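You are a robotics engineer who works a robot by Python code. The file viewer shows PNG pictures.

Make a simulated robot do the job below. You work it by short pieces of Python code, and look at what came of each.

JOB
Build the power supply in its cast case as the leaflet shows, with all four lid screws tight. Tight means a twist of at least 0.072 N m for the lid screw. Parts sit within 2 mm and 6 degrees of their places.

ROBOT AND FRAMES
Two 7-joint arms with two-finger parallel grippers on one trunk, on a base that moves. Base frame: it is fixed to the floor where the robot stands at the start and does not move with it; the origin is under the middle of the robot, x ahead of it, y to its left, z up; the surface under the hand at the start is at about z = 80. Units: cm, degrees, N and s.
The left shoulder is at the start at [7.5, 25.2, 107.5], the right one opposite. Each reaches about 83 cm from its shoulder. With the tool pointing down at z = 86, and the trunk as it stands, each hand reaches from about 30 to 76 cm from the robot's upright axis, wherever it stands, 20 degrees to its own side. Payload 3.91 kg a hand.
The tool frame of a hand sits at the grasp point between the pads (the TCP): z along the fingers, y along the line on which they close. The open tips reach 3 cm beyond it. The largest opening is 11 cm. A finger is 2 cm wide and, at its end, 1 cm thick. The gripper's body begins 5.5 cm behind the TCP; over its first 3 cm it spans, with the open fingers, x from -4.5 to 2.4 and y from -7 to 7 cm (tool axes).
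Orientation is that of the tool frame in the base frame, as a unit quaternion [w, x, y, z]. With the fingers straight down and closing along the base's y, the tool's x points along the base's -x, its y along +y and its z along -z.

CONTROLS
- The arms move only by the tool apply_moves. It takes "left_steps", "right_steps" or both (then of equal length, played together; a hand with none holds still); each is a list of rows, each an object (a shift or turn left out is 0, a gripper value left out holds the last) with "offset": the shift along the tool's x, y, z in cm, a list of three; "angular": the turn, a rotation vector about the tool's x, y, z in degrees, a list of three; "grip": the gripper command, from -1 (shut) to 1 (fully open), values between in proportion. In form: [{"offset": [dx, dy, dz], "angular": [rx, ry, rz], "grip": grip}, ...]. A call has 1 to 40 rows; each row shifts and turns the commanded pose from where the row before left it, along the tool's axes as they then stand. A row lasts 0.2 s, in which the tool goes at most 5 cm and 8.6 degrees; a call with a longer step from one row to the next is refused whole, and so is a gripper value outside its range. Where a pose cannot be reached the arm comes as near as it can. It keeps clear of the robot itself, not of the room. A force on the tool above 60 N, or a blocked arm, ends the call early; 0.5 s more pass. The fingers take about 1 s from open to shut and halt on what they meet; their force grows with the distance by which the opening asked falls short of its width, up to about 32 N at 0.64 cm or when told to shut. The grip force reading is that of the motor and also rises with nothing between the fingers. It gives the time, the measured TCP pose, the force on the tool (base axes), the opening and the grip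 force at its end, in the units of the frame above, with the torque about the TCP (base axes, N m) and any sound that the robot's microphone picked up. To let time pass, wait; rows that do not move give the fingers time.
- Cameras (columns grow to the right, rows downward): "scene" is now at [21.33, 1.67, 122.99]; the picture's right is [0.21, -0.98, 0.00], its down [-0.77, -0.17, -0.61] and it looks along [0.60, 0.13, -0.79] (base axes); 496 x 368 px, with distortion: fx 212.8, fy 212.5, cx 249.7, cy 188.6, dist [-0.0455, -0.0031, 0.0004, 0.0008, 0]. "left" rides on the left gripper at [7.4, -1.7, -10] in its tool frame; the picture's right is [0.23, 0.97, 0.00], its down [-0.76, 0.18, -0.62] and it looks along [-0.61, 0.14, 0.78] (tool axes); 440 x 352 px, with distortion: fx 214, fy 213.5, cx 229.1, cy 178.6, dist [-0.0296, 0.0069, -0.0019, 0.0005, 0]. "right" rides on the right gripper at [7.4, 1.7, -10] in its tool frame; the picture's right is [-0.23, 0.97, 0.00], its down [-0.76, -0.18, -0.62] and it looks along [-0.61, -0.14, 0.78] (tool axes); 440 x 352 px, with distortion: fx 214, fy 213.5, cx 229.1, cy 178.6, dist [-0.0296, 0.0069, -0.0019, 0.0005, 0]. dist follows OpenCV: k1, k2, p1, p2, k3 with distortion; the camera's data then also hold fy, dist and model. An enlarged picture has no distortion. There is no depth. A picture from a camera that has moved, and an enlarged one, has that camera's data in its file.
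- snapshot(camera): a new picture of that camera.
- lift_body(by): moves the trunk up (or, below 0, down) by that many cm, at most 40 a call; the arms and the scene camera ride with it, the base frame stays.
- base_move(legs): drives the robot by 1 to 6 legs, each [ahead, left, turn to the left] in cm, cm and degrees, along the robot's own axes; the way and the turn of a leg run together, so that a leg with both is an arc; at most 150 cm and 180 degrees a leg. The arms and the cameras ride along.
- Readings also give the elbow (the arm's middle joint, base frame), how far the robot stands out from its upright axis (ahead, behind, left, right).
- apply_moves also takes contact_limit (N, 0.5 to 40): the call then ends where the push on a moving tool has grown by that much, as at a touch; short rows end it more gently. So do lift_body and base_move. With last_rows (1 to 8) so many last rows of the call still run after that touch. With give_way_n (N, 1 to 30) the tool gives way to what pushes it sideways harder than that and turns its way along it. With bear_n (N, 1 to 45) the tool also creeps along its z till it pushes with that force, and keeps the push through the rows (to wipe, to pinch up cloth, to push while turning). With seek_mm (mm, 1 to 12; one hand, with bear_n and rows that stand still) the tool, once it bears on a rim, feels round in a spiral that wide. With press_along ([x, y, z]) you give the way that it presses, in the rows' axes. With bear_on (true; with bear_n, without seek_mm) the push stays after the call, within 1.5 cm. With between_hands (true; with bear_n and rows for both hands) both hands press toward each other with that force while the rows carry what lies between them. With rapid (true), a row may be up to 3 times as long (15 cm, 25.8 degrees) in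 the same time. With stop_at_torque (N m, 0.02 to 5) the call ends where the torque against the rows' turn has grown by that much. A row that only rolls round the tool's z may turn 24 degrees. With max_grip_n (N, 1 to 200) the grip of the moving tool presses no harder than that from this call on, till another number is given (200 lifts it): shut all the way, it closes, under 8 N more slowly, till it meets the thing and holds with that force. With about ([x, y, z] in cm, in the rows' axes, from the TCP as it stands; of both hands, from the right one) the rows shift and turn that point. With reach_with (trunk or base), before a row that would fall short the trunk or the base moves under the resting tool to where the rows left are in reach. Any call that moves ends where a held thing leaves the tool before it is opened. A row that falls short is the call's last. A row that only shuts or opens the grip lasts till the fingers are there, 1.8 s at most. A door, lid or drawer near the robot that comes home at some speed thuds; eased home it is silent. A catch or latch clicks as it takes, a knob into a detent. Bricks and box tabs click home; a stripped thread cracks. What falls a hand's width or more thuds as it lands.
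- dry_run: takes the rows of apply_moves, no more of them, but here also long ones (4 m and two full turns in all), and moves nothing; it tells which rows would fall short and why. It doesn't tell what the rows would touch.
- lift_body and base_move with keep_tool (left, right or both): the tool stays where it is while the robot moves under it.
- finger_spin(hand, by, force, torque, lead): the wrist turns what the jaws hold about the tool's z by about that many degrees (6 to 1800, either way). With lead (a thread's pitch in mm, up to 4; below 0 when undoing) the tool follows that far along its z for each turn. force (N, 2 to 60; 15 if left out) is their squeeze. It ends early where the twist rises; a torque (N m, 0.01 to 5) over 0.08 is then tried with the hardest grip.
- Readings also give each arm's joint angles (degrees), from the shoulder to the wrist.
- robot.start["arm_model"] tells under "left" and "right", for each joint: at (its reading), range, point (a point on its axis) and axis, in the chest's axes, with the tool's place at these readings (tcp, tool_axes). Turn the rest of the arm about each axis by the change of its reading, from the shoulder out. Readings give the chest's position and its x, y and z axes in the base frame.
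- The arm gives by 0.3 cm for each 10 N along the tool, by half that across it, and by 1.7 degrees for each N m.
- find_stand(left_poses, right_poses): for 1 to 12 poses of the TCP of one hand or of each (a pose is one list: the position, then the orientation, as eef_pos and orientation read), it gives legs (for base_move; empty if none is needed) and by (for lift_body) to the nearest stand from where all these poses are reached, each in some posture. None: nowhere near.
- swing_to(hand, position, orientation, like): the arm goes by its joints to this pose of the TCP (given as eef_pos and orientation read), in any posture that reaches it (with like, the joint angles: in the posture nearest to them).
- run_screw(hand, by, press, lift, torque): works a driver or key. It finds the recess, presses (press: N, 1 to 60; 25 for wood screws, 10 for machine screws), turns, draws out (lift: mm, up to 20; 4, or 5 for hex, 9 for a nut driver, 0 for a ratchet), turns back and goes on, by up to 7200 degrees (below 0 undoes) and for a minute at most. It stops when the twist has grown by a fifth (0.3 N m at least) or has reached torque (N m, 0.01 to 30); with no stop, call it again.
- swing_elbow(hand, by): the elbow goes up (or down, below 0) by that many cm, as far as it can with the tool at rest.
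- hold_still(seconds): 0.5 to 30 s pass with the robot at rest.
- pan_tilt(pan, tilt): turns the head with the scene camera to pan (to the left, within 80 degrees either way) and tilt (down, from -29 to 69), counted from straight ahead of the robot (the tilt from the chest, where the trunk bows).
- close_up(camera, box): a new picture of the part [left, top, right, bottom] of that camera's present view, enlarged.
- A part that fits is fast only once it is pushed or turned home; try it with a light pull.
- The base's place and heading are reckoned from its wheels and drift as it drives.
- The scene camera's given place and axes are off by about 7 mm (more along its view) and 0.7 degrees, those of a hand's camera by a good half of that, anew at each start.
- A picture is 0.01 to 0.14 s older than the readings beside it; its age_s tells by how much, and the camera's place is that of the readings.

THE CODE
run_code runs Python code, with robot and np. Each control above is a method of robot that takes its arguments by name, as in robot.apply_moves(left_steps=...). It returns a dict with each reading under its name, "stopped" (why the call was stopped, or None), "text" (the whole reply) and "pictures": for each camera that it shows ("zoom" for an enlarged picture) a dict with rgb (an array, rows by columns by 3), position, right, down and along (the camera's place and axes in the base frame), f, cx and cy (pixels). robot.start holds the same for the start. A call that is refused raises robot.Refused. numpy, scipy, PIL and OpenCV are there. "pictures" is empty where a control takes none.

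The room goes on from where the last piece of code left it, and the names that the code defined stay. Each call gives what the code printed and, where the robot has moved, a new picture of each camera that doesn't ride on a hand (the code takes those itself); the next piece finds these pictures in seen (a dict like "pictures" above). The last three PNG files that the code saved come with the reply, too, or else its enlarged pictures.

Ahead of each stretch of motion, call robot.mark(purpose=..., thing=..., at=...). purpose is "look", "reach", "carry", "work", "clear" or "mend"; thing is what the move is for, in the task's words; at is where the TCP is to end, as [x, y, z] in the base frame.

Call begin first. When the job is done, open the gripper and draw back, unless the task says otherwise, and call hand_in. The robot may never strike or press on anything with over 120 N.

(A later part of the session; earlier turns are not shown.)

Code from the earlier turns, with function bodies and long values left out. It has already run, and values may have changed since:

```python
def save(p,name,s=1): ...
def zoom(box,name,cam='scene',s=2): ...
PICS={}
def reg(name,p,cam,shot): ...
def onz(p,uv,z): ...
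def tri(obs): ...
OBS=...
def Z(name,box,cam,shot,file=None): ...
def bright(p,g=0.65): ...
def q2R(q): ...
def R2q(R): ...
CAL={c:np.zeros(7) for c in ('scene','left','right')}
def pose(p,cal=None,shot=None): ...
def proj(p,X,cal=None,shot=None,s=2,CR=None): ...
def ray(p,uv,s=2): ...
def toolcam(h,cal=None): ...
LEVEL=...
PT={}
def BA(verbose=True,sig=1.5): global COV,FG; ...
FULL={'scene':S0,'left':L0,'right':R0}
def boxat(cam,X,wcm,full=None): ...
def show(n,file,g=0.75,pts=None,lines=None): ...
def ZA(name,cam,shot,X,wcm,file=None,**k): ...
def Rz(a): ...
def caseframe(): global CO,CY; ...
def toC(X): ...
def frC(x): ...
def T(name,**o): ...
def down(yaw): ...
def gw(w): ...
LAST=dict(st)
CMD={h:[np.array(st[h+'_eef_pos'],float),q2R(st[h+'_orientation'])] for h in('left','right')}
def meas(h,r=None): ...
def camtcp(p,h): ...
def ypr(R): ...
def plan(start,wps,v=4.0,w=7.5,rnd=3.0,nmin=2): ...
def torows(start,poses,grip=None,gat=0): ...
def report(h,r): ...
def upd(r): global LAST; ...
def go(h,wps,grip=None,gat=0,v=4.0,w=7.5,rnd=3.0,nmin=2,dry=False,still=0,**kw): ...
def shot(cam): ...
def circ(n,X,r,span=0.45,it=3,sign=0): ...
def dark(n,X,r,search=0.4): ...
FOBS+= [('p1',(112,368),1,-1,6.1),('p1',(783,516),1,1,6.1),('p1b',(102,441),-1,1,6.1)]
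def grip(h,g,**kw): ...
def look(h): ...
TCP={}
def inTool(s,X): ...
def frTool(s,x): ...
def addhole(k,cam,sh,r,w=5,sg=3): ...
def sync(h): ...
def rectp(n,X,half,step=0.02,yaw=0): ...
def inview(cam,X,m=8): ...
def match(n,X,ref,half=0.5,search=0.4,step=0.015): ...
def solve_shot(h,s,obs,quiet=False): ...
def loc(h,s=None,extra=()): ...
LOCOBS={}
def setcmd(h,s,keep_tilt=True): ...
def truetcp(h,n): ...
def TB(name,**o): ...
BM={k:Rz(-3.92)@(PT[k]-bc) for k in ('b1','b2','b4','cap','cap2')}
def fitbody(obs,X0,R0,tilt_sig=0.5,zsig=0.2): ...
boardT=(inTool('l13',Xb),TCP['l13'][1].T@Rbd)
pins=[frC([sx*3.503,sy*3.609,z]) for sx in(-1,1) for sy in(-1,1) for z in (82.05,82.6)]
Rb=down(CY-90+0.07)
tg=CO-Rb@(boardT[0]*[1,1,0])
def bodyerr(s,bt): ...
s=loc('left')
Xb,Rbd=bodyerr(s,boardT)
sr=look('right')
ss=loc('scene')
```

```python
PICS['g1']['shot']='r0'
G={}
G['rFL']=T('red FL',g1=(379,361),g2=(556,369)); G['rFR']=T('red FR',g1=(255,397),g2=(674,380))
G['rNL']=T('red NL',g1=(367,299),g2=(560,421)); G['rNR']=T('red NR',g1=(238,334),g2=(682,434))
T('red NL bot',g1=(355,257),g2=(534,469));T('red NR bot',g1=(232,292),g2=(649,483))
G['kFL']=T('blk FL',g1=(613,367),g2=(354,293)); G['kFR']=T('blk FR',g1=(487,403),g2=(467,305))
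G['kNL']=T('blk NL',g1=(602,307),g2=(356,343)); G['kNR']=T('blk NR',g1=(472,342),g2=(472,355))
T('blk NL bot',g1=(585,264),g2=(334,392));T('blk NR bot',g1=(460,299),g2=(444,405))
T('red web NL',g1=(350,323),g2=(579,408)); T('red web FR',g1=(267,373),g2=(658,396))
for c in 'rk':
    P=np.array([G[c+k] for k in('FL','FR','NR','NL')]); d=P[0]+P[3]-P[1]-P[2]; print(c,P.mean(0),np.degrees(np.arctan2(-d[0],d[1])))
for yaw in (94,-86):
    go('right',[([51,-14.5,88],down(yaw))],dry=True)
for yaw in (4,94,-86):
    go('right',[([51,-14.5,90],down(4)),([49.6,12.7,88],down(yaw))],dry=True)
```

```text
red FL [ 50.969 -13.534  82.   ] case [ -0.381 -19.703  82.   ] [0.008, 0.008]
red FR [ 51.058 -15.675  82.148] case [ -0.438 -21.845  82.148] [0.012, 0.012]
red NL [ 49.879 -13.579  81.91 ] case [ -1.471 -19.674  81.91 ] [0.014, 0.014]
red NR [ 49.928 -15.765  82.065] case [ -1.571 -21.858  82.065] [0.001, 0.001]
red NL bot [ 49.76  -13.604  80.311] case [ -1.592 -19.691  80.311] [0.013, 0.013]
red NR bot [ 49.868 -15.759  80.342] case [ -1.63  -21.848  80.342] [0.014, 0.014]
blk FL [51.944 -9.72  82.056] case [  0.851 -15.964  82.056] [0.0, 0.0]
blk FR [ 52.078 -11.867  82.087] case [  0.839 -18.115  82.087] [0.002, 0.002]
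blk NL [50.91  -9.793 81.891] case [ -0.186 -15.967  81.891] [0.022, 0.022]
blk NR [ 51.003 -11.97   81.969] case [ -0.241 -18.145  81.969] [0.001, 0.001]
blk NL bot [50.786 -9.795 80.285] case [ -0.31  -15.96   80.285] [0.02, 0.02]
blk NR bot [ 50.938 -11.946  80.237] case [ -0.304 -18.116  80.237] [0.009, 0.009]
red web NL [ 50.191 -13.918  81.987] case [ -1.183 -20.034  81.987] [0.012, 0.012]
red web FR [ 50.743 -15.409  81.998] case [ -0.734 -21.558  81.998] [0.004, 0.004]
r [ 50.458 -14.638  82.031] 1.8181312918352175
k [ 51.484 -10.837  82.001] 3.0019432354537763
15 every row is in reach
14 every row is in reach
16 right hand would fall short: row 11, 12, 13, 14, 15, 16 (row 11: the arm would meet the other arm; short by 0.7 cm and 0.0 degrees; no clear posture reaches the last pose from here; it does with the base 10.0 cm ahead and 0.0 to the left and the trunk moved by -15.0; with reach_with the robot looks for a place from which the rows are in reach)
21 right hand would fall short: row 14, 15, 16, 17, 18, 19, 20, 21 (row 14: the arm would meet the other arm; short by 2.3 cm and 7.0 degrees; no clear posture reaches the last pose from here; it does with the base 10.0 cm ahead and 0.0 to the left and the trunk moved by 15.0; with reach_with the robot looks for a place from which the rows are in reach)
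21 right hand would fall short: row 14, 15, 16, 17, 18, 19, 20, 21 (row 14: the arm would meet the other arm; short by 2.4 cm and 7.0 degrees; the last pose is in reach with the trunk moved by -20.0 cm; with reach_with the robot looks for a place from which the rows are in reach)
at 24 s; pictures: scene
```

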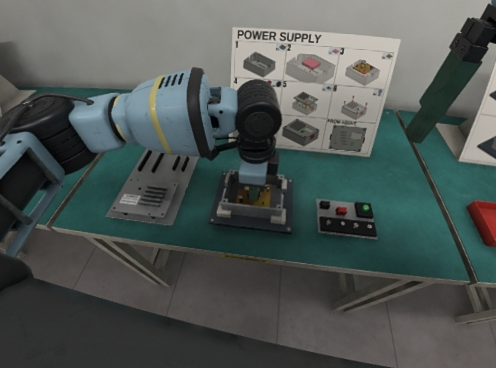

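```python
def go2(wl,wr,gl=None,gr=None,gatl=0,gatr=0,dry=False,delay_r=0,delay_l=0,**kw):
    pl=plan(CMD['left'],wl); pr=plan(CMD['right'],wr)
    a=[{'offset':[0,0,0]}]*delay_l+torows(CMD['left'],pl,gl,gatl); b=[{'offset':[0,0,0]}]*delay_r+torows(CMD['right'],pr,gr,gatr); n=max(len(a),len(b))
    a+=[{'offset':[0,0,0]}]*(n-len(a)); b+=[{'offset':[0,0,0]}]*(n-len(b))
    if dry: print(len(pl),len(pr),robot.dry_run(left_steps=a,right_steps=b)['text']); return
    r=upd(robot.apply_moves(left_steps=a,right_steps=b,**kw))
    CMD['left']=list(pl[-1]); CMD['right']=list(pr[-1]); report('left',r); report('right',r)
    if r['stopped']:
        for h in CMD: CMD[h]=list(meas(h,r))
    return r
p0=CMD['left'][0]
kb=np.array([51.45,-10.84,82.03]); rb=np.array([50.42,-14.64,82.03])
wl=[([p0[0],p0[1],91.5],down(-86)),([46.5,26,95],down(20)),([44.7,34,95],down(93.9))]
wr=[([kb[0],kb[1]-1,93],down(-80)),([kb[0],kb[1],87],down(-87))]
robot.mark(purpose='clear',thing='circuit board',at=[44.7,34,95])
grip('left',gw(3.4))
go2(wl,wr,gl=gw(6.4),gr=gw(2.4),gatl=8,dry=True,delay_r=8)
robot.mark(purpose='reach',thing='black grommet',at=[kb[0],kb[1],84.15])
go2(wl,wr,gl=gw(6.4),gr=gw(2.4),gatl=8,delay_r=8)
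s=look('right')
save(FULL['right'],'b.png',2)
ZA('g3','right',s,[50,-13,81.5],13,'a.png',g=0.55,pts=[PT[k] for k in ('s1','s2','s3','s4','led','tr1','tr2','tr3')])
ss=loc('scene'); ZA('sq1','scene',ss,frC([0,0,83]),16,'c.png',pts=pins)
```

```text
left t 24.5 stopped None | pos [49.97  6.07 86.22] ypr [-85.87   0.16   0.01] | cmd [50.055  6.107 86.06 ] [-86.13   0.     0.  ] 
   F [0.7, -0.2, 0.3] T [0.02, -0.01, -0.01] w 3.45 gf 0.0 J [115.5, 22.2, -86.8, 97.8, 84.6, -91.7, -10.7]
   extra {'left_mean force': [0.11, -0.32, 0.47], 'right_mean force': [-0.04, 0.07, 0.32], "left joints allow a turn about the tool's z of": [160.0, -190.0]}
28 15 every row is in reach
left t 30.5 stopped None | pos [44.67 33.97 95.27] ypr [93.73 -0.17  0.32] | cmd [44.7 34.  95. ] [93.9  0.   0. ] 
   F [0.8, -0.3, 0.4] T [0.0, 0.02, -0.03] w 6.47 gf 0.1 J [123.3, 67.9, -80.9, 116.9, 95.5, -99.7, 143.3]
   extra {"left joints allow a turn about the tool's z of": [310.0, -30.0], "right joints allow a turn about the tool's z of": [10.0, -320.0]}
right t 30.5 stopped None | pos [ 51.48 -10.77  87.05] ypr [-86.76  -0.24  -0.09] | cmd [ 51.45 -10.84  87.  ] [-87.   0.   0.] 
   F [0.1, 0.5, -0.2] T [0.02, 0.0, 0.02] w 2.42 gf 0.0 J [126.4, 28.0, -99.6, 98.2, 93.6, -82.4, 156.3]
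   extra {"left joints allow a turn about the tool's z of": [310.0, -30.0], "right joints allow a turn about the tool's z of": [10.0, -320.0]}
r20 camtcp [ 51.42  -10.747  87.075] [-86.59  -0.17  -0.16] minus cmd [-0.03   0.093  0.075]
 used ['hFL_s21', 'hFR_s21', 'hNL_s21', 'hNR_s21', 'fFR_s21', 'fNL_s21', 'fNR_s21']
 shot s21 [ 0.003  0.015 -0.025  0.     0.031  0.078] res [ 0.1 -0.4  0.1  0.3 -0.1  0.3 -0.2 -0.2  0.   0.  -0.  -0.1  0.1 -0. ]
at 30 s; pictures: scene, b.png, a.png, c.png
```

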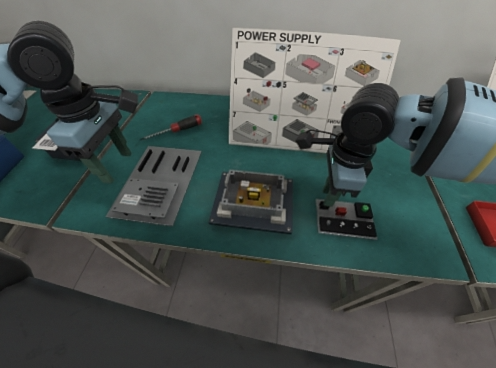

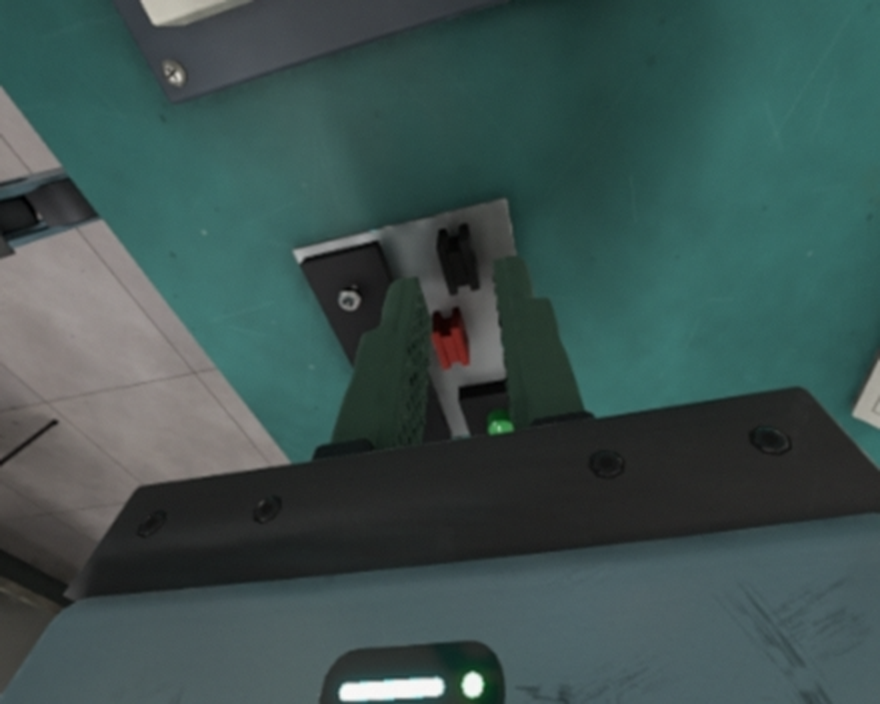

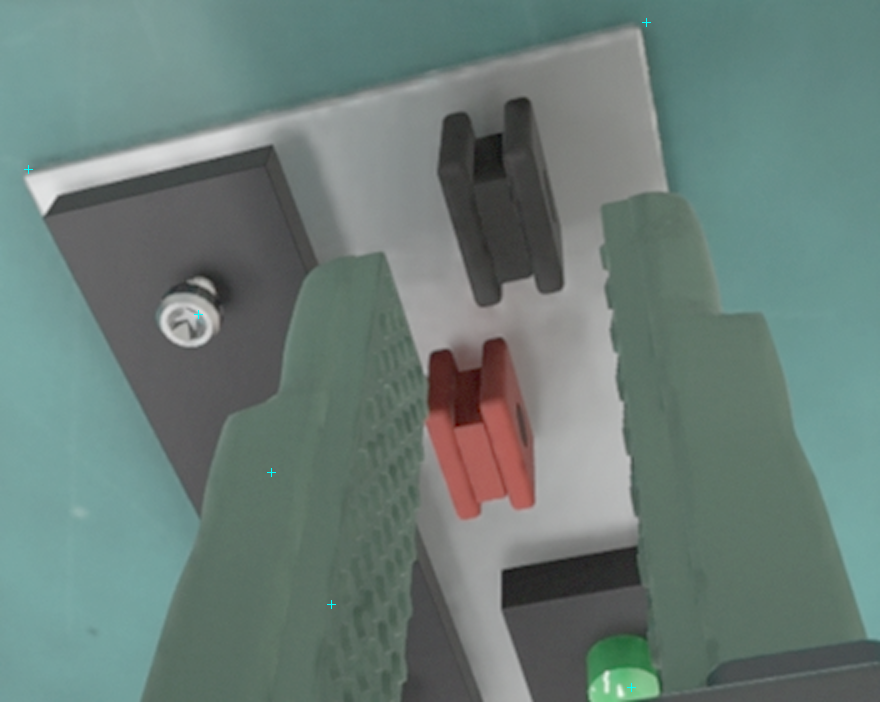

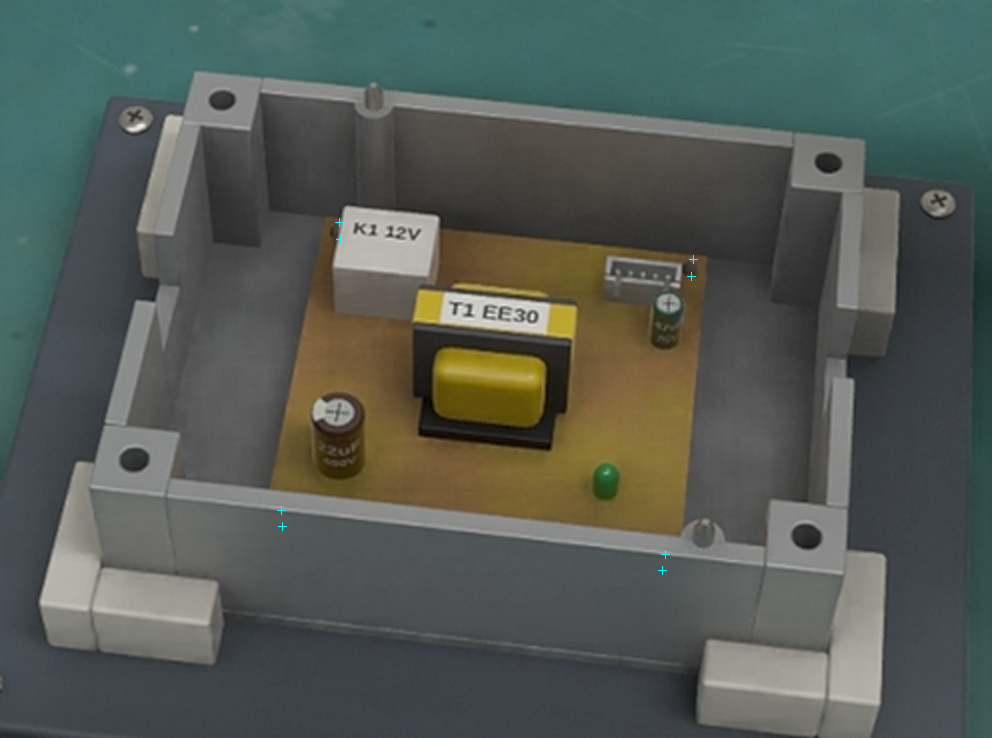

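```python
ZA('g4','right','r20',kb-[0,0,.5],4,'a.png',g=0.5)
ZA('g5','right','r20',PT['s1'],4,'b.png',g=0.8)
ZA('g6','right','r20',PT['fNR'],4,'c.png',pts=[PT['fNR']])
```

```text
at 30 s; pictures: a.png, b.png, c.png
```

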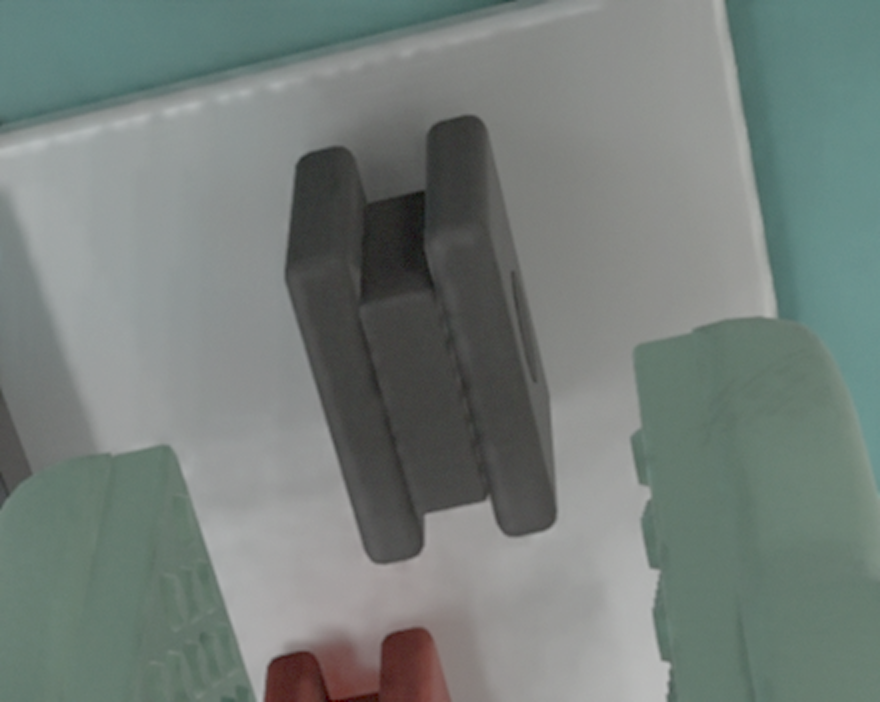

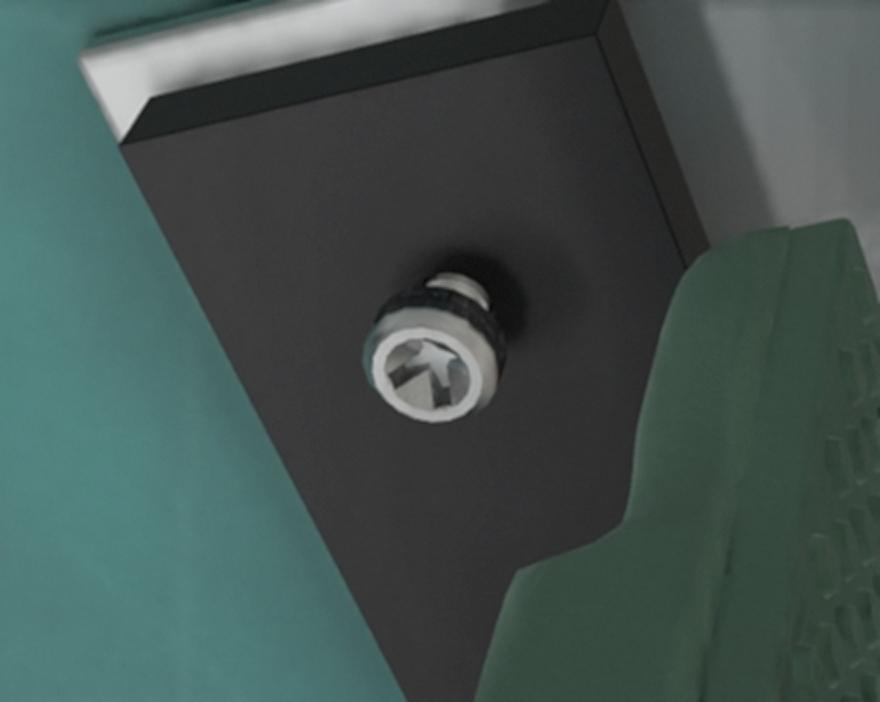

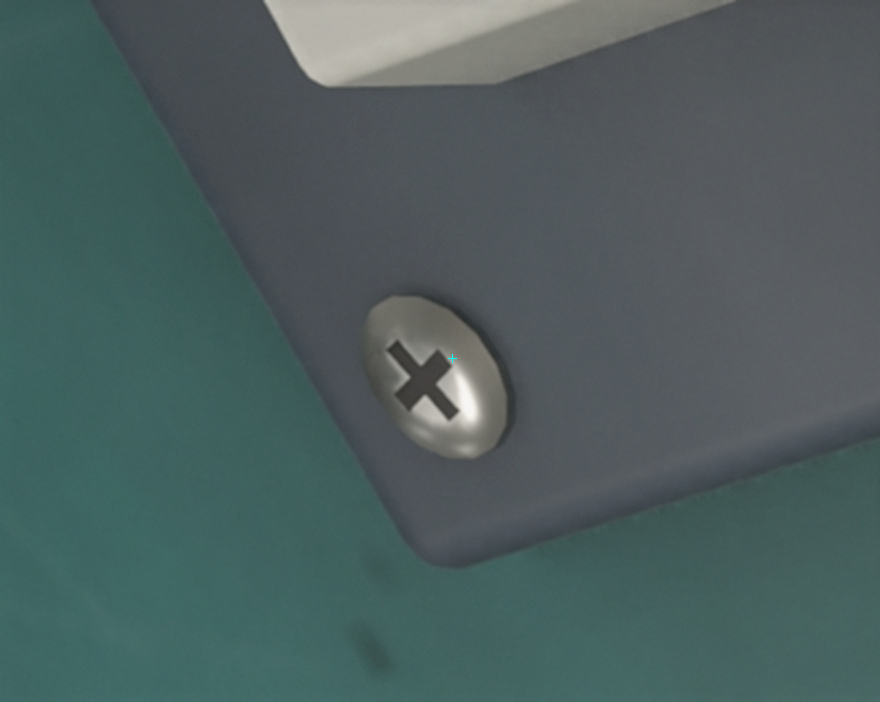

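```python
OBS['fNR']['g6']=(423,380,4); OBS['s1']['g5']=(427,374,3); OBS['tr1']['g3']=(639,27,2); OBS['tr2']['g3']=(24,178,2)
OBS['s1']['g2']=(455,551); OBS['s1']['g1']=(457,75); OBS['s2']['g2']=(623,572); OBS['s3']['g2']=(792,592); OBS['s4']['g2']=(963,613)
FOBS+=[('g4',(172,444),1,-1,2.42),('g4',(633,346),1,1,2.42)]
for s_ in('l13','s19','l16'):
    for n,uv,X,sg in LOCOBS[s_]:
        if n[0]=='h': OBS[n[:3]][n]=tuple(uv)+(3 if s_[0]=='l' else 1,)
BA(verbose=['s1','s2','s3','s4','led','tr1']+LEVEL[0],sig=1.2); print(caseframe())
truetcp('right','g4')
T('web FR',g4=(488,499),g2=(453,320)); T('web NL',g4=(361,306),g2=(373,331)); T('web NR',g4=(423,514),g2=(455,339))
T('rweb NL',g3=(455,429),g2=(579,408)); T('rweb FR',g3=(507,496),g2=(658,396))
T('holder',g5=(120,145),g2=(353,646)); T('holder',g5=(599,37),g2=(345,486))
```

```text
fing lf1 [0.4 2.8]  fing lf1 [ 0.3 -2.9]  fing lf2 [-0.  -0.1]  fing lf2 [-2.   2.5]  fing rf1 [-0.2  3.8]  fing rf1 [2.2 2.1]  fing rf2 [-2.4 -1. ]  fing rf2 [1.8 0. ]  fing p1 [-1.5 -1.2]  fing p1 [1.8 0.7]  fing p1b [ 1.  -3.2]  fing g4 [-1.2 -1.2]  fing g4 [-1.2 -2.1]  sf sfl [0.01 0.05]  sf sfl [0.03 0.02]  sf sfr [0.02 0.02]
cost 39.95691996601305 FG [0.981 0.08  2.982]
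scene [ 0.215 -0.264 -0.76  -0.82   0.489  0.388  0.001] [0.103 0.111 0.173 0.12  0.117 0.099 0.003]
left [ 0.015 -0.158  0.924 -0.192 -0.101 -0.494  0.   ] [0.029 0.055 0.082 0.107 0.099 0.073 0.003]
right [-0.064 -0.048  0.13  -0.203 -0.078  0.069 -0.004] [0.039 0.063 0.096 0.159 0.133 0.088 0.004]
l0 [ 0.    -0.023  0.024 -0.021 -0.027 -0.094]
l1 [-0.082 -0.035  0.021  0.021  0.022 -0.023]
l10 [ 0.079 -0.027 -0.023  0.041  0.026  0.006]
l13 [ 0.039  0.07  -0.04  -0.035  0.024 -0.026]
l16 [-0.02   0.041  0.026 -0.03  -0.044  0.038]
l5 [ 0.023 -0.018  0.044 -0.008  0.     0.025]
l7 [-0.074 -0.072 -0.121  0.027 -0.022 -0.007]
l9 [ 0.074  0.017  0.027 -0.007  0.026  0.   ]
r0 [ 0.04   0.014 -0.035 -0.019  0.002  0.046]
r20 [ 0.067 -0.08   0.02   0.029  0.008  0.052]
s0 [ 0.005 -0.016  0.002 -0.028  0.009 -0.042]
s19 [ 0.003  0.006 -0.007 -0.005  0.014  0.062]
s1 [ 46.639 -11.612  81.779] [0.047 0.047 0.104]
s2 [ 46.833 -14.604  81.776] [0.051 0.053 0.104]
s3 [ 47.034 -17.595  81.776] [0.054 0.058 0.104]
s4 [ 47.225 -20.586  81.776] [0.057 0.063 0.104]
led [ 51.982 -20.151  82.163] [0.081 0.072 0.139]
tr1 [53.554 -9.08  80.168] [0.053 0.047 0.108]
hFL [53.864 12.439 85.104] [0.039 0.03  0.095]
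hFR [54.672  0.45  85.102] [0.042 0.035 0.095]
hNL [45.267 11.858 85.103] [0.033 0.031 0.094]
hNR [46.078 -0.129 85.1  ] [0.036 0.035 0.095]
(array([49.97 ,  6.155,  0.   ]), np.float64(3.8639551759721638))
true TCP [ 51.498 -10.705  87.005] [-86.63  -0.12  -0.14] minus cmd [0.048 0.135 0.005]
web FR [ 51.676 -11.606  81.985] case [  0.505 -17.836  81.985] [0.021, 0.021]
web NL [ 51.111 -10.106  82.003] case [  0.042 -16.301  82.003] [0.01, 0.01]
web NR [ 51.241 -11.64   81.982] case [  0.068 -17.84   81.982] [0.016, 0.016]
rweb NL [ 50.11  -13.923  82.017] case [ -1.214 -20.041  82.017] [0.009, 0.009]
rweb FR [ 50.67  -15.387  82.008] case [ -0.754 -21.54   82.008] [0.019, 0.019]
holder [ 44.836 -10.022  80.909] case [ -6.212 -15.794  80.909] [0.014, 0.014]
holder [48.214 -9.859 80.883] case [ -2.831 -15.859  80.883] [0.005, 0.005]
at 30 s; pictures: none, as the robot has not moved
```

```python
def blend(h,s,k=0.5):
    y0=ypr(CMD[h][1])[0]; y1=ypr(TCP[s][1])[0]; dy=(y1-y0+180)%360-180
    CMD[h]=[CMD[h][0]+k*(TCP[s][0]-CMD[h][0]),Rz(k*dy)@CMD[h][1]]
blend('right','r20')
kb=np.array([51.39,-10.856,82.02]); rb=np.array([50.39,-14.655,82.02])
go('right',[([kb[0],kb[1],84.1],down(-86.1))],v=1.5)
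grip('right',-1,max_grip_n=20)
s=look('right'); ZA('g7','right',s,kb-[0,0,.5],4,'a.png',g=0.5)
slotL=frC([0,6.53,85.1]); slotR=frC([0,-6.53,85.1]); print(slotL,slotR)
if 0.9<LAST['right_width']<1.35:
    robot.mark(purpose='carry',thing='black grommet',at=[slotL[0],slotL[1],87.2])
    W=[([kb[0],kb[1],87],down(-86.1)),([51,-7.5,91.5],down(-70)),([slotL[0],slotL[1],91.5],down(CY)),([slotL[0],slotL[1],89.6],down(CY))]
    go('right',W,dry=True)
```

```text
right t 31.7 stopped None | pos [ 51.44 -10.76  84.14] ypr [-86.19  -0.32  -0.17] | cmd [ 51.39  -10.856  84.1  ] [-86.1   0.    0. ] 
   F [0.7, -0.4, 0.1] T [0.02, 0.0, -0.02] w 2.42 gf 0.2 J [123.5, 27.8, -100.8, 98.2, 90.7, -80.2, 156.2]
   extra {"right joints allow a turn about the tool's z of": [10.0, -320.0]}
right t 32.8 stopped None | pos [ 51.29 -10.74  84.14] ypr [-86.19  -0.32  -0.17] | cmd [ 51.39  -10.856  84.1  ] [-86.1   0.    0. ] 
   F [0.1, 0.2, -0.4] T [0.03, -0.02, 0.02] w 1.21 gf 19.0 J [123.5, 28.0, -100.8, 98.2, 90.7, -80.2, 156.2]
   extra {'left_mean force': [0.02, -0.2, 0.04], 'right_mean force': [0.12, -0.12, -0.02], "right joints allow a turn about the tool's z of": [10.0, -320.0]}
r22 camtcp [ 51.282 -10.791  84.044] [-86.28  -0.22  -0.15] minus cmd [-0.108  0.065 -0.056]
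[49.53 12.67 85.1 ] [50.41 -0.36 85.1 ]
16 every row is in reach
at 33 s; pictures: scene, a.png
```

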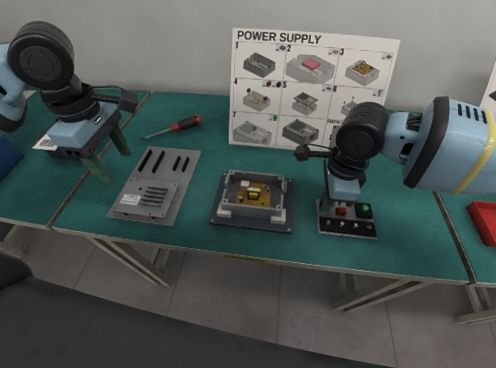

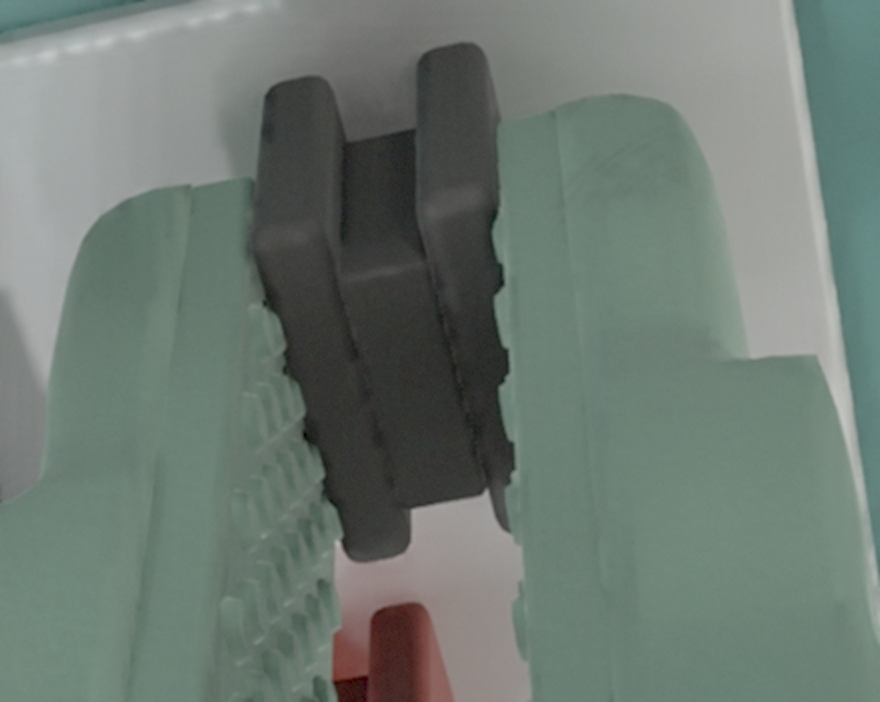

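```python
go('right',W)
s=loc('right')
def toolpt(h,n,uv,axis,val):
    p=PICS[n]; t,Q=toolcam(h); u=(np.array(uv,float)+0.5)/2-0.5; f=p['f']*(1+CAL[h][6])
    d=Q@np.array([(u[0]-p['cx'])/f,(u[1]-p['cy'])/f,1]); return t+d*(val-t[axis])/d[axis]
def slotlines(sy):
    L=[]
    for y in (6.35,6.71): L.append([frC([x,sy*y,z]) for x,z in [(-2.5,85.1),(-.8,85.1),(-.8,83.5),(.8,83.5),(.8,85.1),(2.5,85.1)]])
    return L
ZA('g8','right',s,frTool(s,[0.4,0,3.4]),4,'a.png',g=0.55,lines=slotlines(1))
ss=loc('scene'); ZA('g9','scene',ss,slotL+[0,0,.5],6,'b.png',g=0.6)
show('g8','c.png',g=0.55)
```

```text
right t 36.4 stopped None | pos [49.49 12.67 89.57] ypr [ 3.67 -0.35  0.1 ] | cmd [49.53 12.67 89.6 ] [3.86 0.   0.  ] 
   F [0.4, 0.5, -0.1] T [0.04, 0.0, -0.03] w 1.21 gf 18.7 J [125.7, -9.9, -94.0, 67.3, 96.0, -87.3, 73.2]
   extra {"right joints allow a turn about the tool's z of": [100.0, -240.0]}
r23 camtcp [49.408 12.783 89.565] [ 3.68 -0.27  0.05] minus cmd [-0.123  0.113 -0.035]
 used ['hFL_r23', 'hFR_r23', 'hNL_r23', 'hNR_r23', 'fNL_r23']
 shot r23 [-0.055  0.083 -0.037 -0.015  0.069 -0.142] res [-0.7  0.2  0.8  0.4  0.2 -0.1 -0.1 -0.3 -0.6 -1. ]
 true TCP [49.445 12.736 89.647] [ 3.83 -0.26  0.01] minus cmd [-0.086  0.066  0.047]
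 used ['hFR_s24', 'hNL_s24', 'hNR_s24', 'fFR_s24', 'fNL_s24', 'fNR_s24']
 shot s24 [ 0.009  0.03  -0.014  0.032 -0.002  0.039] res [ 0.  -0.1  0.1 -0.2  0.   0.6 -0.3 -0.4 -0.   0.  -0.1 -0.3]
at 36 s; pictures: scene, a.png, b.png, c.png
```

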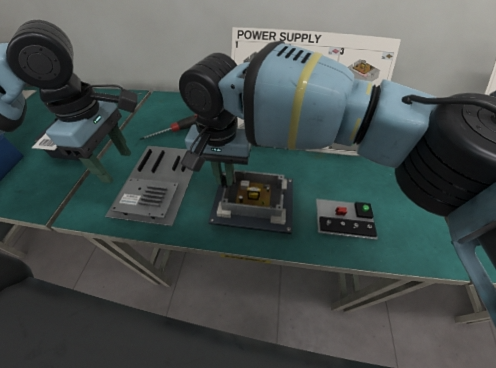

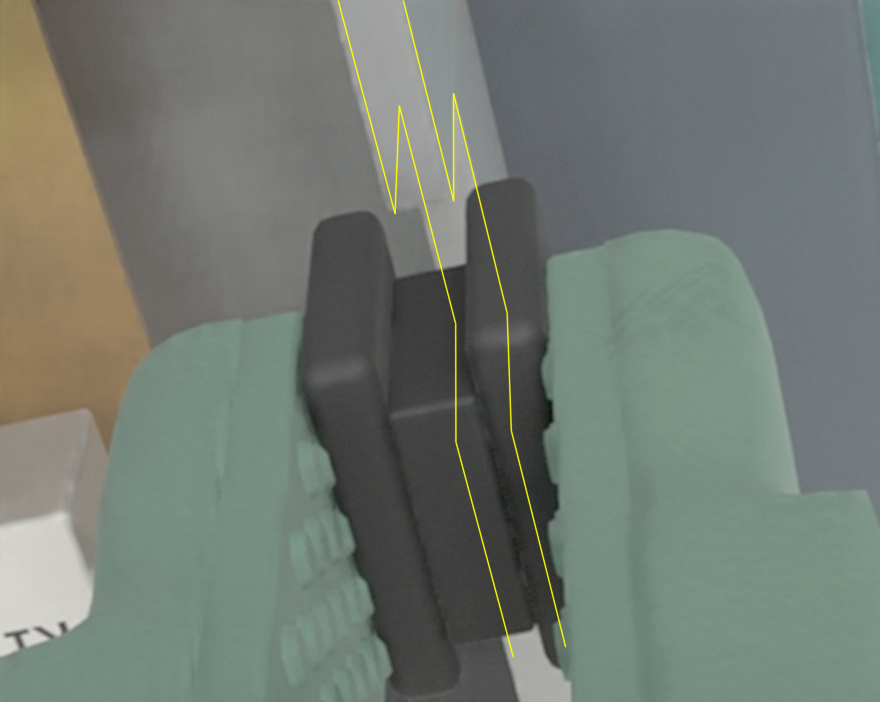

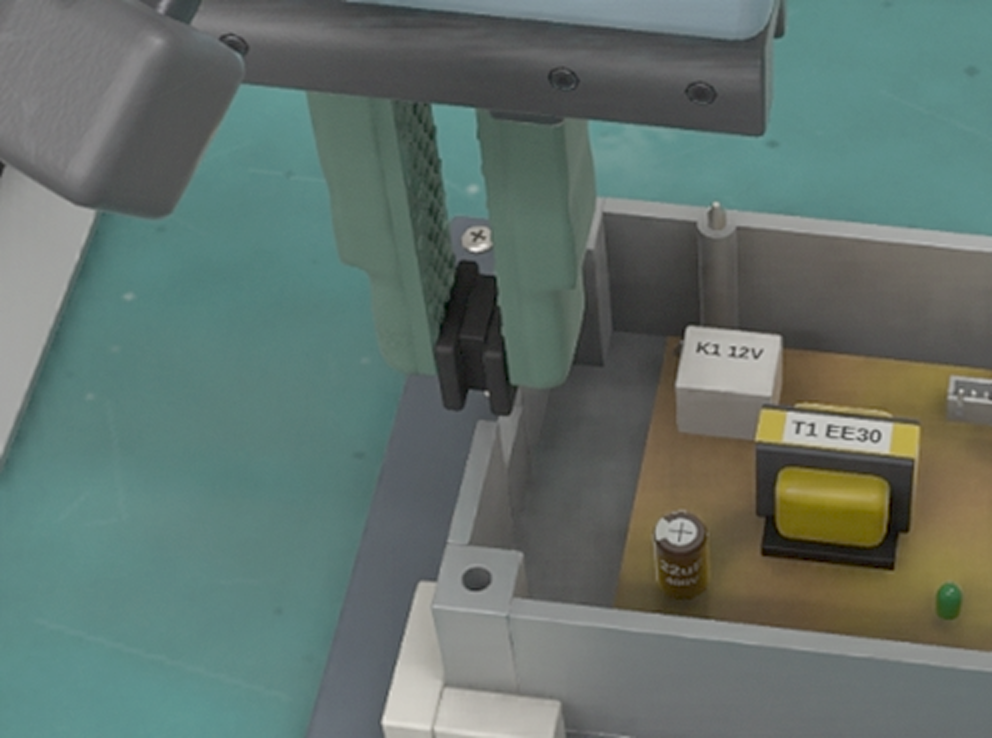

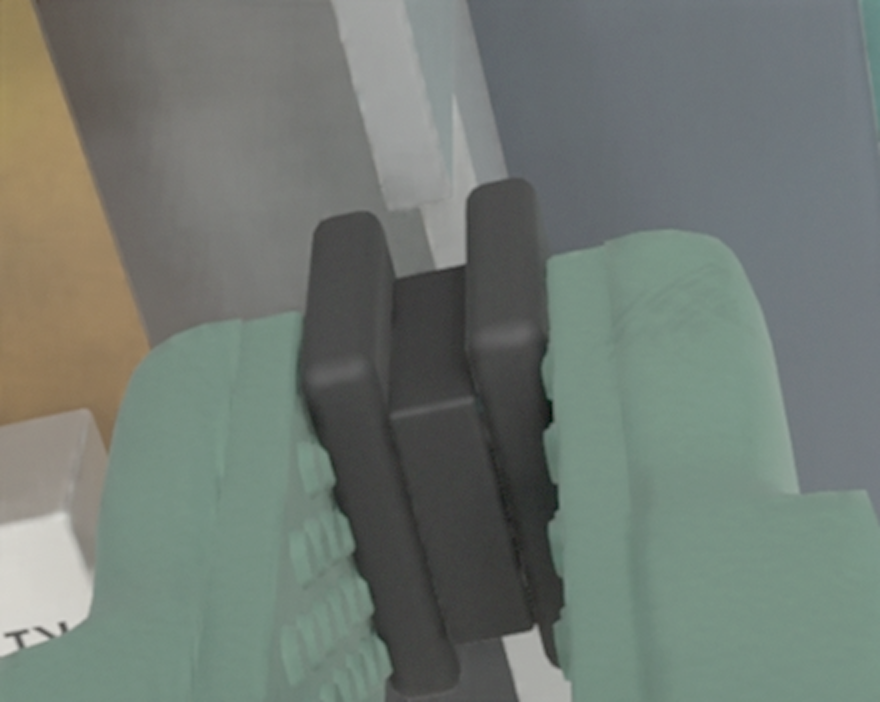

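```python
for n,uv,X,sg in LOCOBS['r23']:
    if n[0]=='h': OBS[n[:3]][n]=tuple(uv)+(3,)
FOBS+=[('g8',(546,256),1,1,1.21)]
BA(verbose=False,sig=1.2); print(caseframe(),PT['hFL'])
truetcp('right','g8'); ZT=PT['hFL'][2]
for z in (2.0,2.1,2.2):
    w_=[toolpt('right','g8',uv,2,z) for uv in [(390,413),(474,398),(536,630)]]; print(z,w_)
    print('  bottom',[toolpt('right','g8',uv,0,w_[0][0]) for uv in [(394,279),(467,265)]], 'plate bottom',toolpt('right','g8',(345,213),0,w_[0][0]+0.3))
for uv in [(386,209),(445,201),(503,637),(329,0),(403,0)]: print(toC(onz('g8',uv,ZT)))
X=T('web top near L',g8=(474,398),g9=(463,336)); print(inTool('r23',X))
X=T('plate bottom',g8=(500,180),g9=(454,410)); print(inTool('r23',X))
X=T('plate bottom',g8=(345,213),g9=(502,415)); print(inTool('r23',X))
```

```text
fing lf1 [-0.   3.1]  fing lf1 [ 0.1 -2.5]  fing lf2 [ 0.2 -0.2]  fing lf2 [-1.8  2.5]  fing rf1 [0. 3.]  fing rf1 [2.2 1.4]  fing rf2 [-2.5 -0.7]  fing rf2 [1.6 0.3]  fing p1 [-1.7 -1.1]  fing p1 [1.8 0.6]  fing p1b [ 1.  -3.2]  fing g4 [-1.  -1.7]  fing g4 [-1.1 -2.3]  fing g8 [0.2 0.7]  sf sfl [0.01 0.05]  sf sfl [0.03 0.01]  sf sfr [0.02 0.01]
cost 41.23663549284339 FG [0.981 0.08  2.982]
scene [ 0.207 -0.26  -0.761 -0.826  0.492  0.401  0.001] [0.103 0.111 0.173 0.12  0.116 0.098 0.003]
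left [ 0.017 -0.16   0.93  -0.194 -0.112 -0.481  0.   ] [0.029 0.055 0.08  0.107 0.098 0.072 0.003]
right [-0.065 -0.042  0.121 -0.187 -0.071  0.038 -0.003] [0.033 0.059 0.091 0.135 0.114 0.08  0.003]
(array([49.965,  6.159,  0.   ]), np.float64(3.8383330971445986)) [53.86  12.444 85.092]
true TCP [49.448 12.742 89.626] [ 3.73 -0.24  0.  ] minus cmd [-0.082  0.072  0.026]
2.0 [array([ 0.78 , -0.216,  2.   ]), array([0.766, 0.229, 2.   ]), array([-0.725,  0.241,  2.   ])]
  bottom [array([ 0.78 , -0.22 ,  3.518]), array([0.78 , 0.203, 3.498])] plate bottom [ 1.08  -0.439  3.856]
2.1 [array([ 0.725, -0.231,  2.1  ]), array([0.712, 0.218, 2.1  ]), array([-0.792,  0.229,  2.1  ])]
  bottom [array([ 0.725, -0.236,  3.631]), array([0.725, 0.191, 3.611])] plate bottom [ 1.025 -0.458  3.977]
2.2 [array([ 0.671, -0.246,  2.2  ]), array([0.657, 0.206, 2.2  ]), array([-0.859,  0.217,  2.2  ])]
  bottom [array([ 0.671, -0.251,  3.744]), array([0.671, 0.179, 3.723])] plate bottom [ 0.971 -0.476  4.098]
[-0.836  6.309 85.092]
[-0.805  6.664 85.092]
[ 2.33   6.319 85.092]
[-2.144  6.305 85.092]
[-2.048  6.714 85.092]
web top near L [48.782 12.895 87.453] case [-0.729  6.801 87.453] [0.025, 0.025]
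[0.646 0.196 2.175]
plate bottom [48.36  13.122 85.75 ] case [-1.135  7.054 85.75 ] [0.021, 0.021]
[1.045 0.448 3.88 ]
plate bottom [48.409 12.219 85.767] case [-1.147  6.151 85.767] [0.024, 0.024]
[ 1.055 -0.455  3.863]
at 36 s; pictures: none, as the robot has not moved
```

```python
def aim(h,s,pt,target,z,yaw,k=1.0,**kw):
    # shift so that tool point pt comes over target (xy) and the TCP to height z
    e=(np.array(target)-frTool(s,pt))*[k,k,0]; setcmd(h,s)
    q=CMD[h][0]+e; q[2]=z
    return go(h,[(q,down(yaw))],**kw)
gp=np.array([-0.005,-0.01,3.7]); tL=frC([-0.005,6.51,0])
print(toC(frTool('r23',gp)))
aim('right','r23',gp,tL,89.15,CY,k=0.8,v=0.3)
s=loc('right'); print(toC(frTool(s,gp)))
def slotlines(sy):
    return [[frC([x,sy*y,z]) for x,z in [(-2.5,ZT),(-.81,ZT),(-.81,ZT-1.6),(.81,ZT-1.6),(.81,ZT),(2.5,ZT)]] for y in (6.31,6.71)]
ZA('g8','right',s,frTool(s,[0.4,0,3.4]),4,'a.png',g=0.55,lines=slotlines(1))
```

```text
[-0.085  6.594 85.926]
right t 37.6 stopped None | pos [49.62 12.64 89.29] ypr [ 3.55 -0.12  0.11] | cmd [49.517 12.679 89.15 ] [3.84 0.   0.  ] 
   F [-0.2, -0.7, -0.3] T [0.04, -0.02, 0.0] w 1.21 gf 18.8 J [125.3, -10.0, -94.2, 67.0, 95.7, -87.0, 73.1]
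   extra {"right joints allow a turn about the tool's z of": [100.0, -240.0]}
r25 camtcp [49.659 12.669 89.214] [ 3.58 -0.19  0.04] minus cmd [ 0.142 -0.01   0.064]
 used ['hFL_r25', 'hFR_r25', 'hNL_r25', 'hNR_r25', 'fNL_r25']
 shot r25 [ 0.061 -0.056 -0.093  0.037  0.062 -0.064] res [-0.4  0.2  0.3  0.2  0.3 -0.1  0.  -0.1 -0.7 -0.9]
 true TCP [49.564 12.76  89.248] [ 3.67 -0.23  0.05] minus cmd [0.047 0.081 0.098]
[ 0.032  6.607 85.548]
at 38 s; pictures: scene, a.png
```

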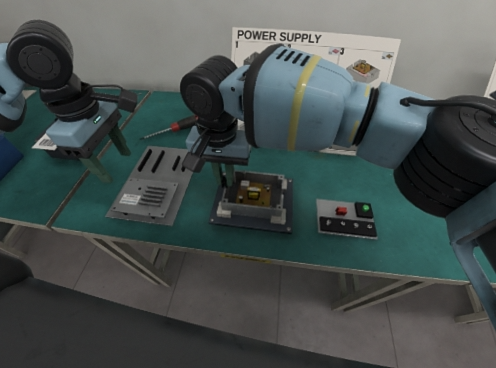

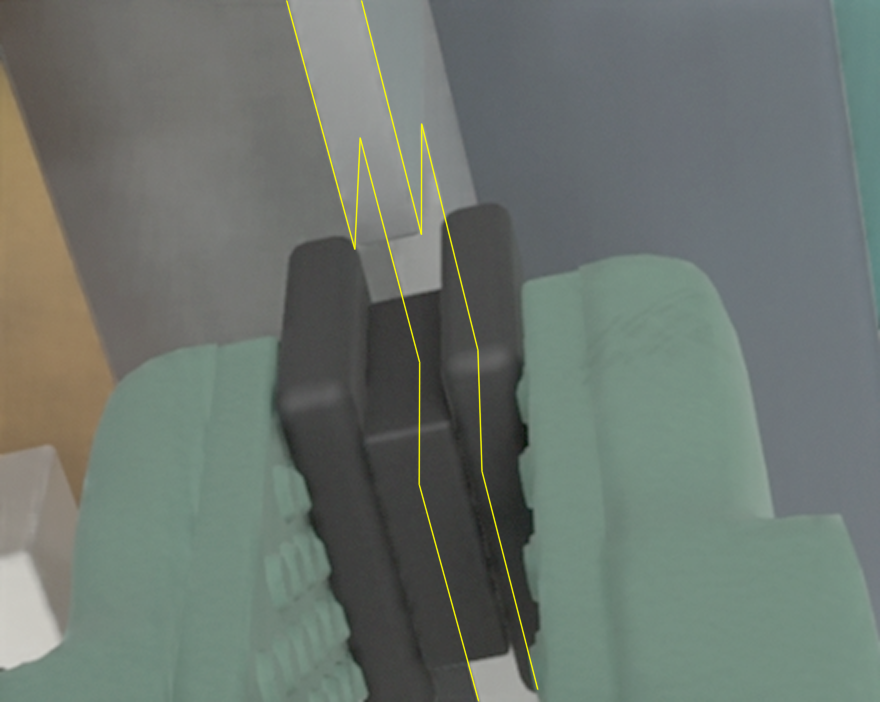

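```python
aim('right',s,gp,tL+[0.015,0,0],89.08,CY,k=1.0,v=0.3)
s=loc('right'); print(toC(frTool(s,gp)))
ZA('g8','right',s,frTool(s,[0.4,0,3.4]),4,'a.png',g=0.55,lines=slotlines(1))
```

```text
right t 38.3 stopped None | pos [49.56 12.58 88.94] ypr [ 4.13 -0.23  0.11] | cmd [49.548 12.66  89.08 ] [3.84 0.   0.  ] 
   F [0.3, -0.5, -1.0] T [0.0, -0.01, -0.03] w 1.21 gf 19.2 J [125.0, -9.8, -94.3, 67.3, 95.5, -86.9, 72.6]
   extra {"right joints allow a turn about the tool's z of": [100.0, -240.0]}
r26 camtcp [49.557 12.584 88.973] [ 4.1  -0.21  0.02] minus cmd [ 0.009 -0.077 -0.107]
 used ['hFL_r26', 'hFR_r26', 'hNL_r26', 'hNR_r26', 'fNL_r26']
 shot r26 [ 0.036  0.043 -0.035 -0.014  0.073 -0.058] res [-0.3  0.3  0.2  0.1  0.3 -0.1  0.1 -0.  -0.8 -1. ]
 true TCP [49.579 12.632 89.029] [ 4.19 -0.19  0.04] minus cmd [ 0.031 -0.028 -0.051]
[ 0.041  6.478 85.329]
at 38 s; pictures: scene, a.png
```

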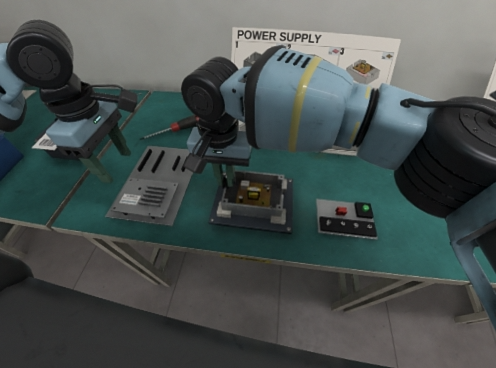

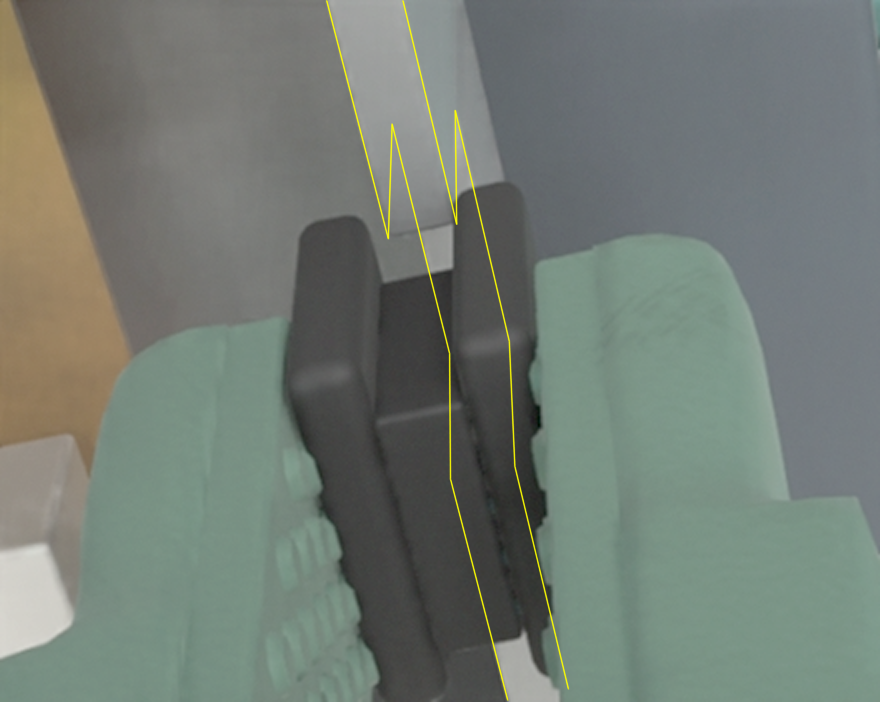

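```python
setcmd('right',s); q=CMD['right'][0]+[-0.035,0.02,0]; Q=down(4.05)
go('right',[([q[0],q[1],88.93],Q),([q[0],q[1],86.7],Q)],v=0.2,rnd=0.03,contact_limit=6)
s=loc('right'); print(toC(frTool(s,gp)))
ZA('g8','right',s,frTool(s,[0.4,0,3.4]),4,'a.png',g=0.55,lines=slotlines(1))
ss=loc('scene'); ZA('g9','scene',ss,slotL+[0,0,.5],6,'b.png',g=0.6)
```

```text
right t 41.6 stopped stopped in row 14 (right hand): the force on the tool changed by as much as was asked; the commanded pose now lies on the row's line, as far along as the tool got | pos [49.45 12.73 87.22] ypr [ 4.24 -0.12  0.11] | cmd [49.544 12.652 86.7  ] [4.05 0.   0.  ] 
   F [1.3, 0.5, 0.6] T [-0.02, -0.02, -0.01] w 1.21 gf 18.7 J [123.1, -9.8, -95.2, 67.5, 93.8, -85.6, 72.9]
   extra {"right joints allow a turn about the tool's z of": [100.0, -240.0], 'stopped in row 14 (right hand)': "the force on the tool changed by as much as was asked; the commanded pose now lies on the row's line, as far along as the tool got"}
r27 camtcp [49.392 12.639 87.062] [ 4.1  -0.06 -0.01] minus cmd [-0.058 -0.091 -0.158]
 used ['hFL_r27', 'hFR_r27', 'hNL_r27', 'hNR_r27', 'fNL_r27']
 shot r27 [-0.028  0.114  0.011  0.035  0.146 -0.121] res [-0.4  0.4  0.9 -0.1 -0.1 -0.3 -0.3  0.1 -0.1 -0.2]
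 true TCP [49.482 12.627 87.12 ] [ 4.29 -0.09  0.04] minus cmd [ 0.032 -0.103 -0.1  ]
[-0.05   6.479 83.42 ]
 used ['hFR_s28', 'hNL_s28', 'hNR_s28', 'fFR_s28', 'fNL_s28', 'fNR_s28']
 shot s28 [ 0.035  0.053  0.     0.037 -0.016 -0.017] res [-0.1 -0.1  0.1  0.1  0.3  0.5 -0.4 -0.6 -0.3 -0.5 -0.6 -0.5]
at 42 s; pictures: scene, a.png, b.png
```

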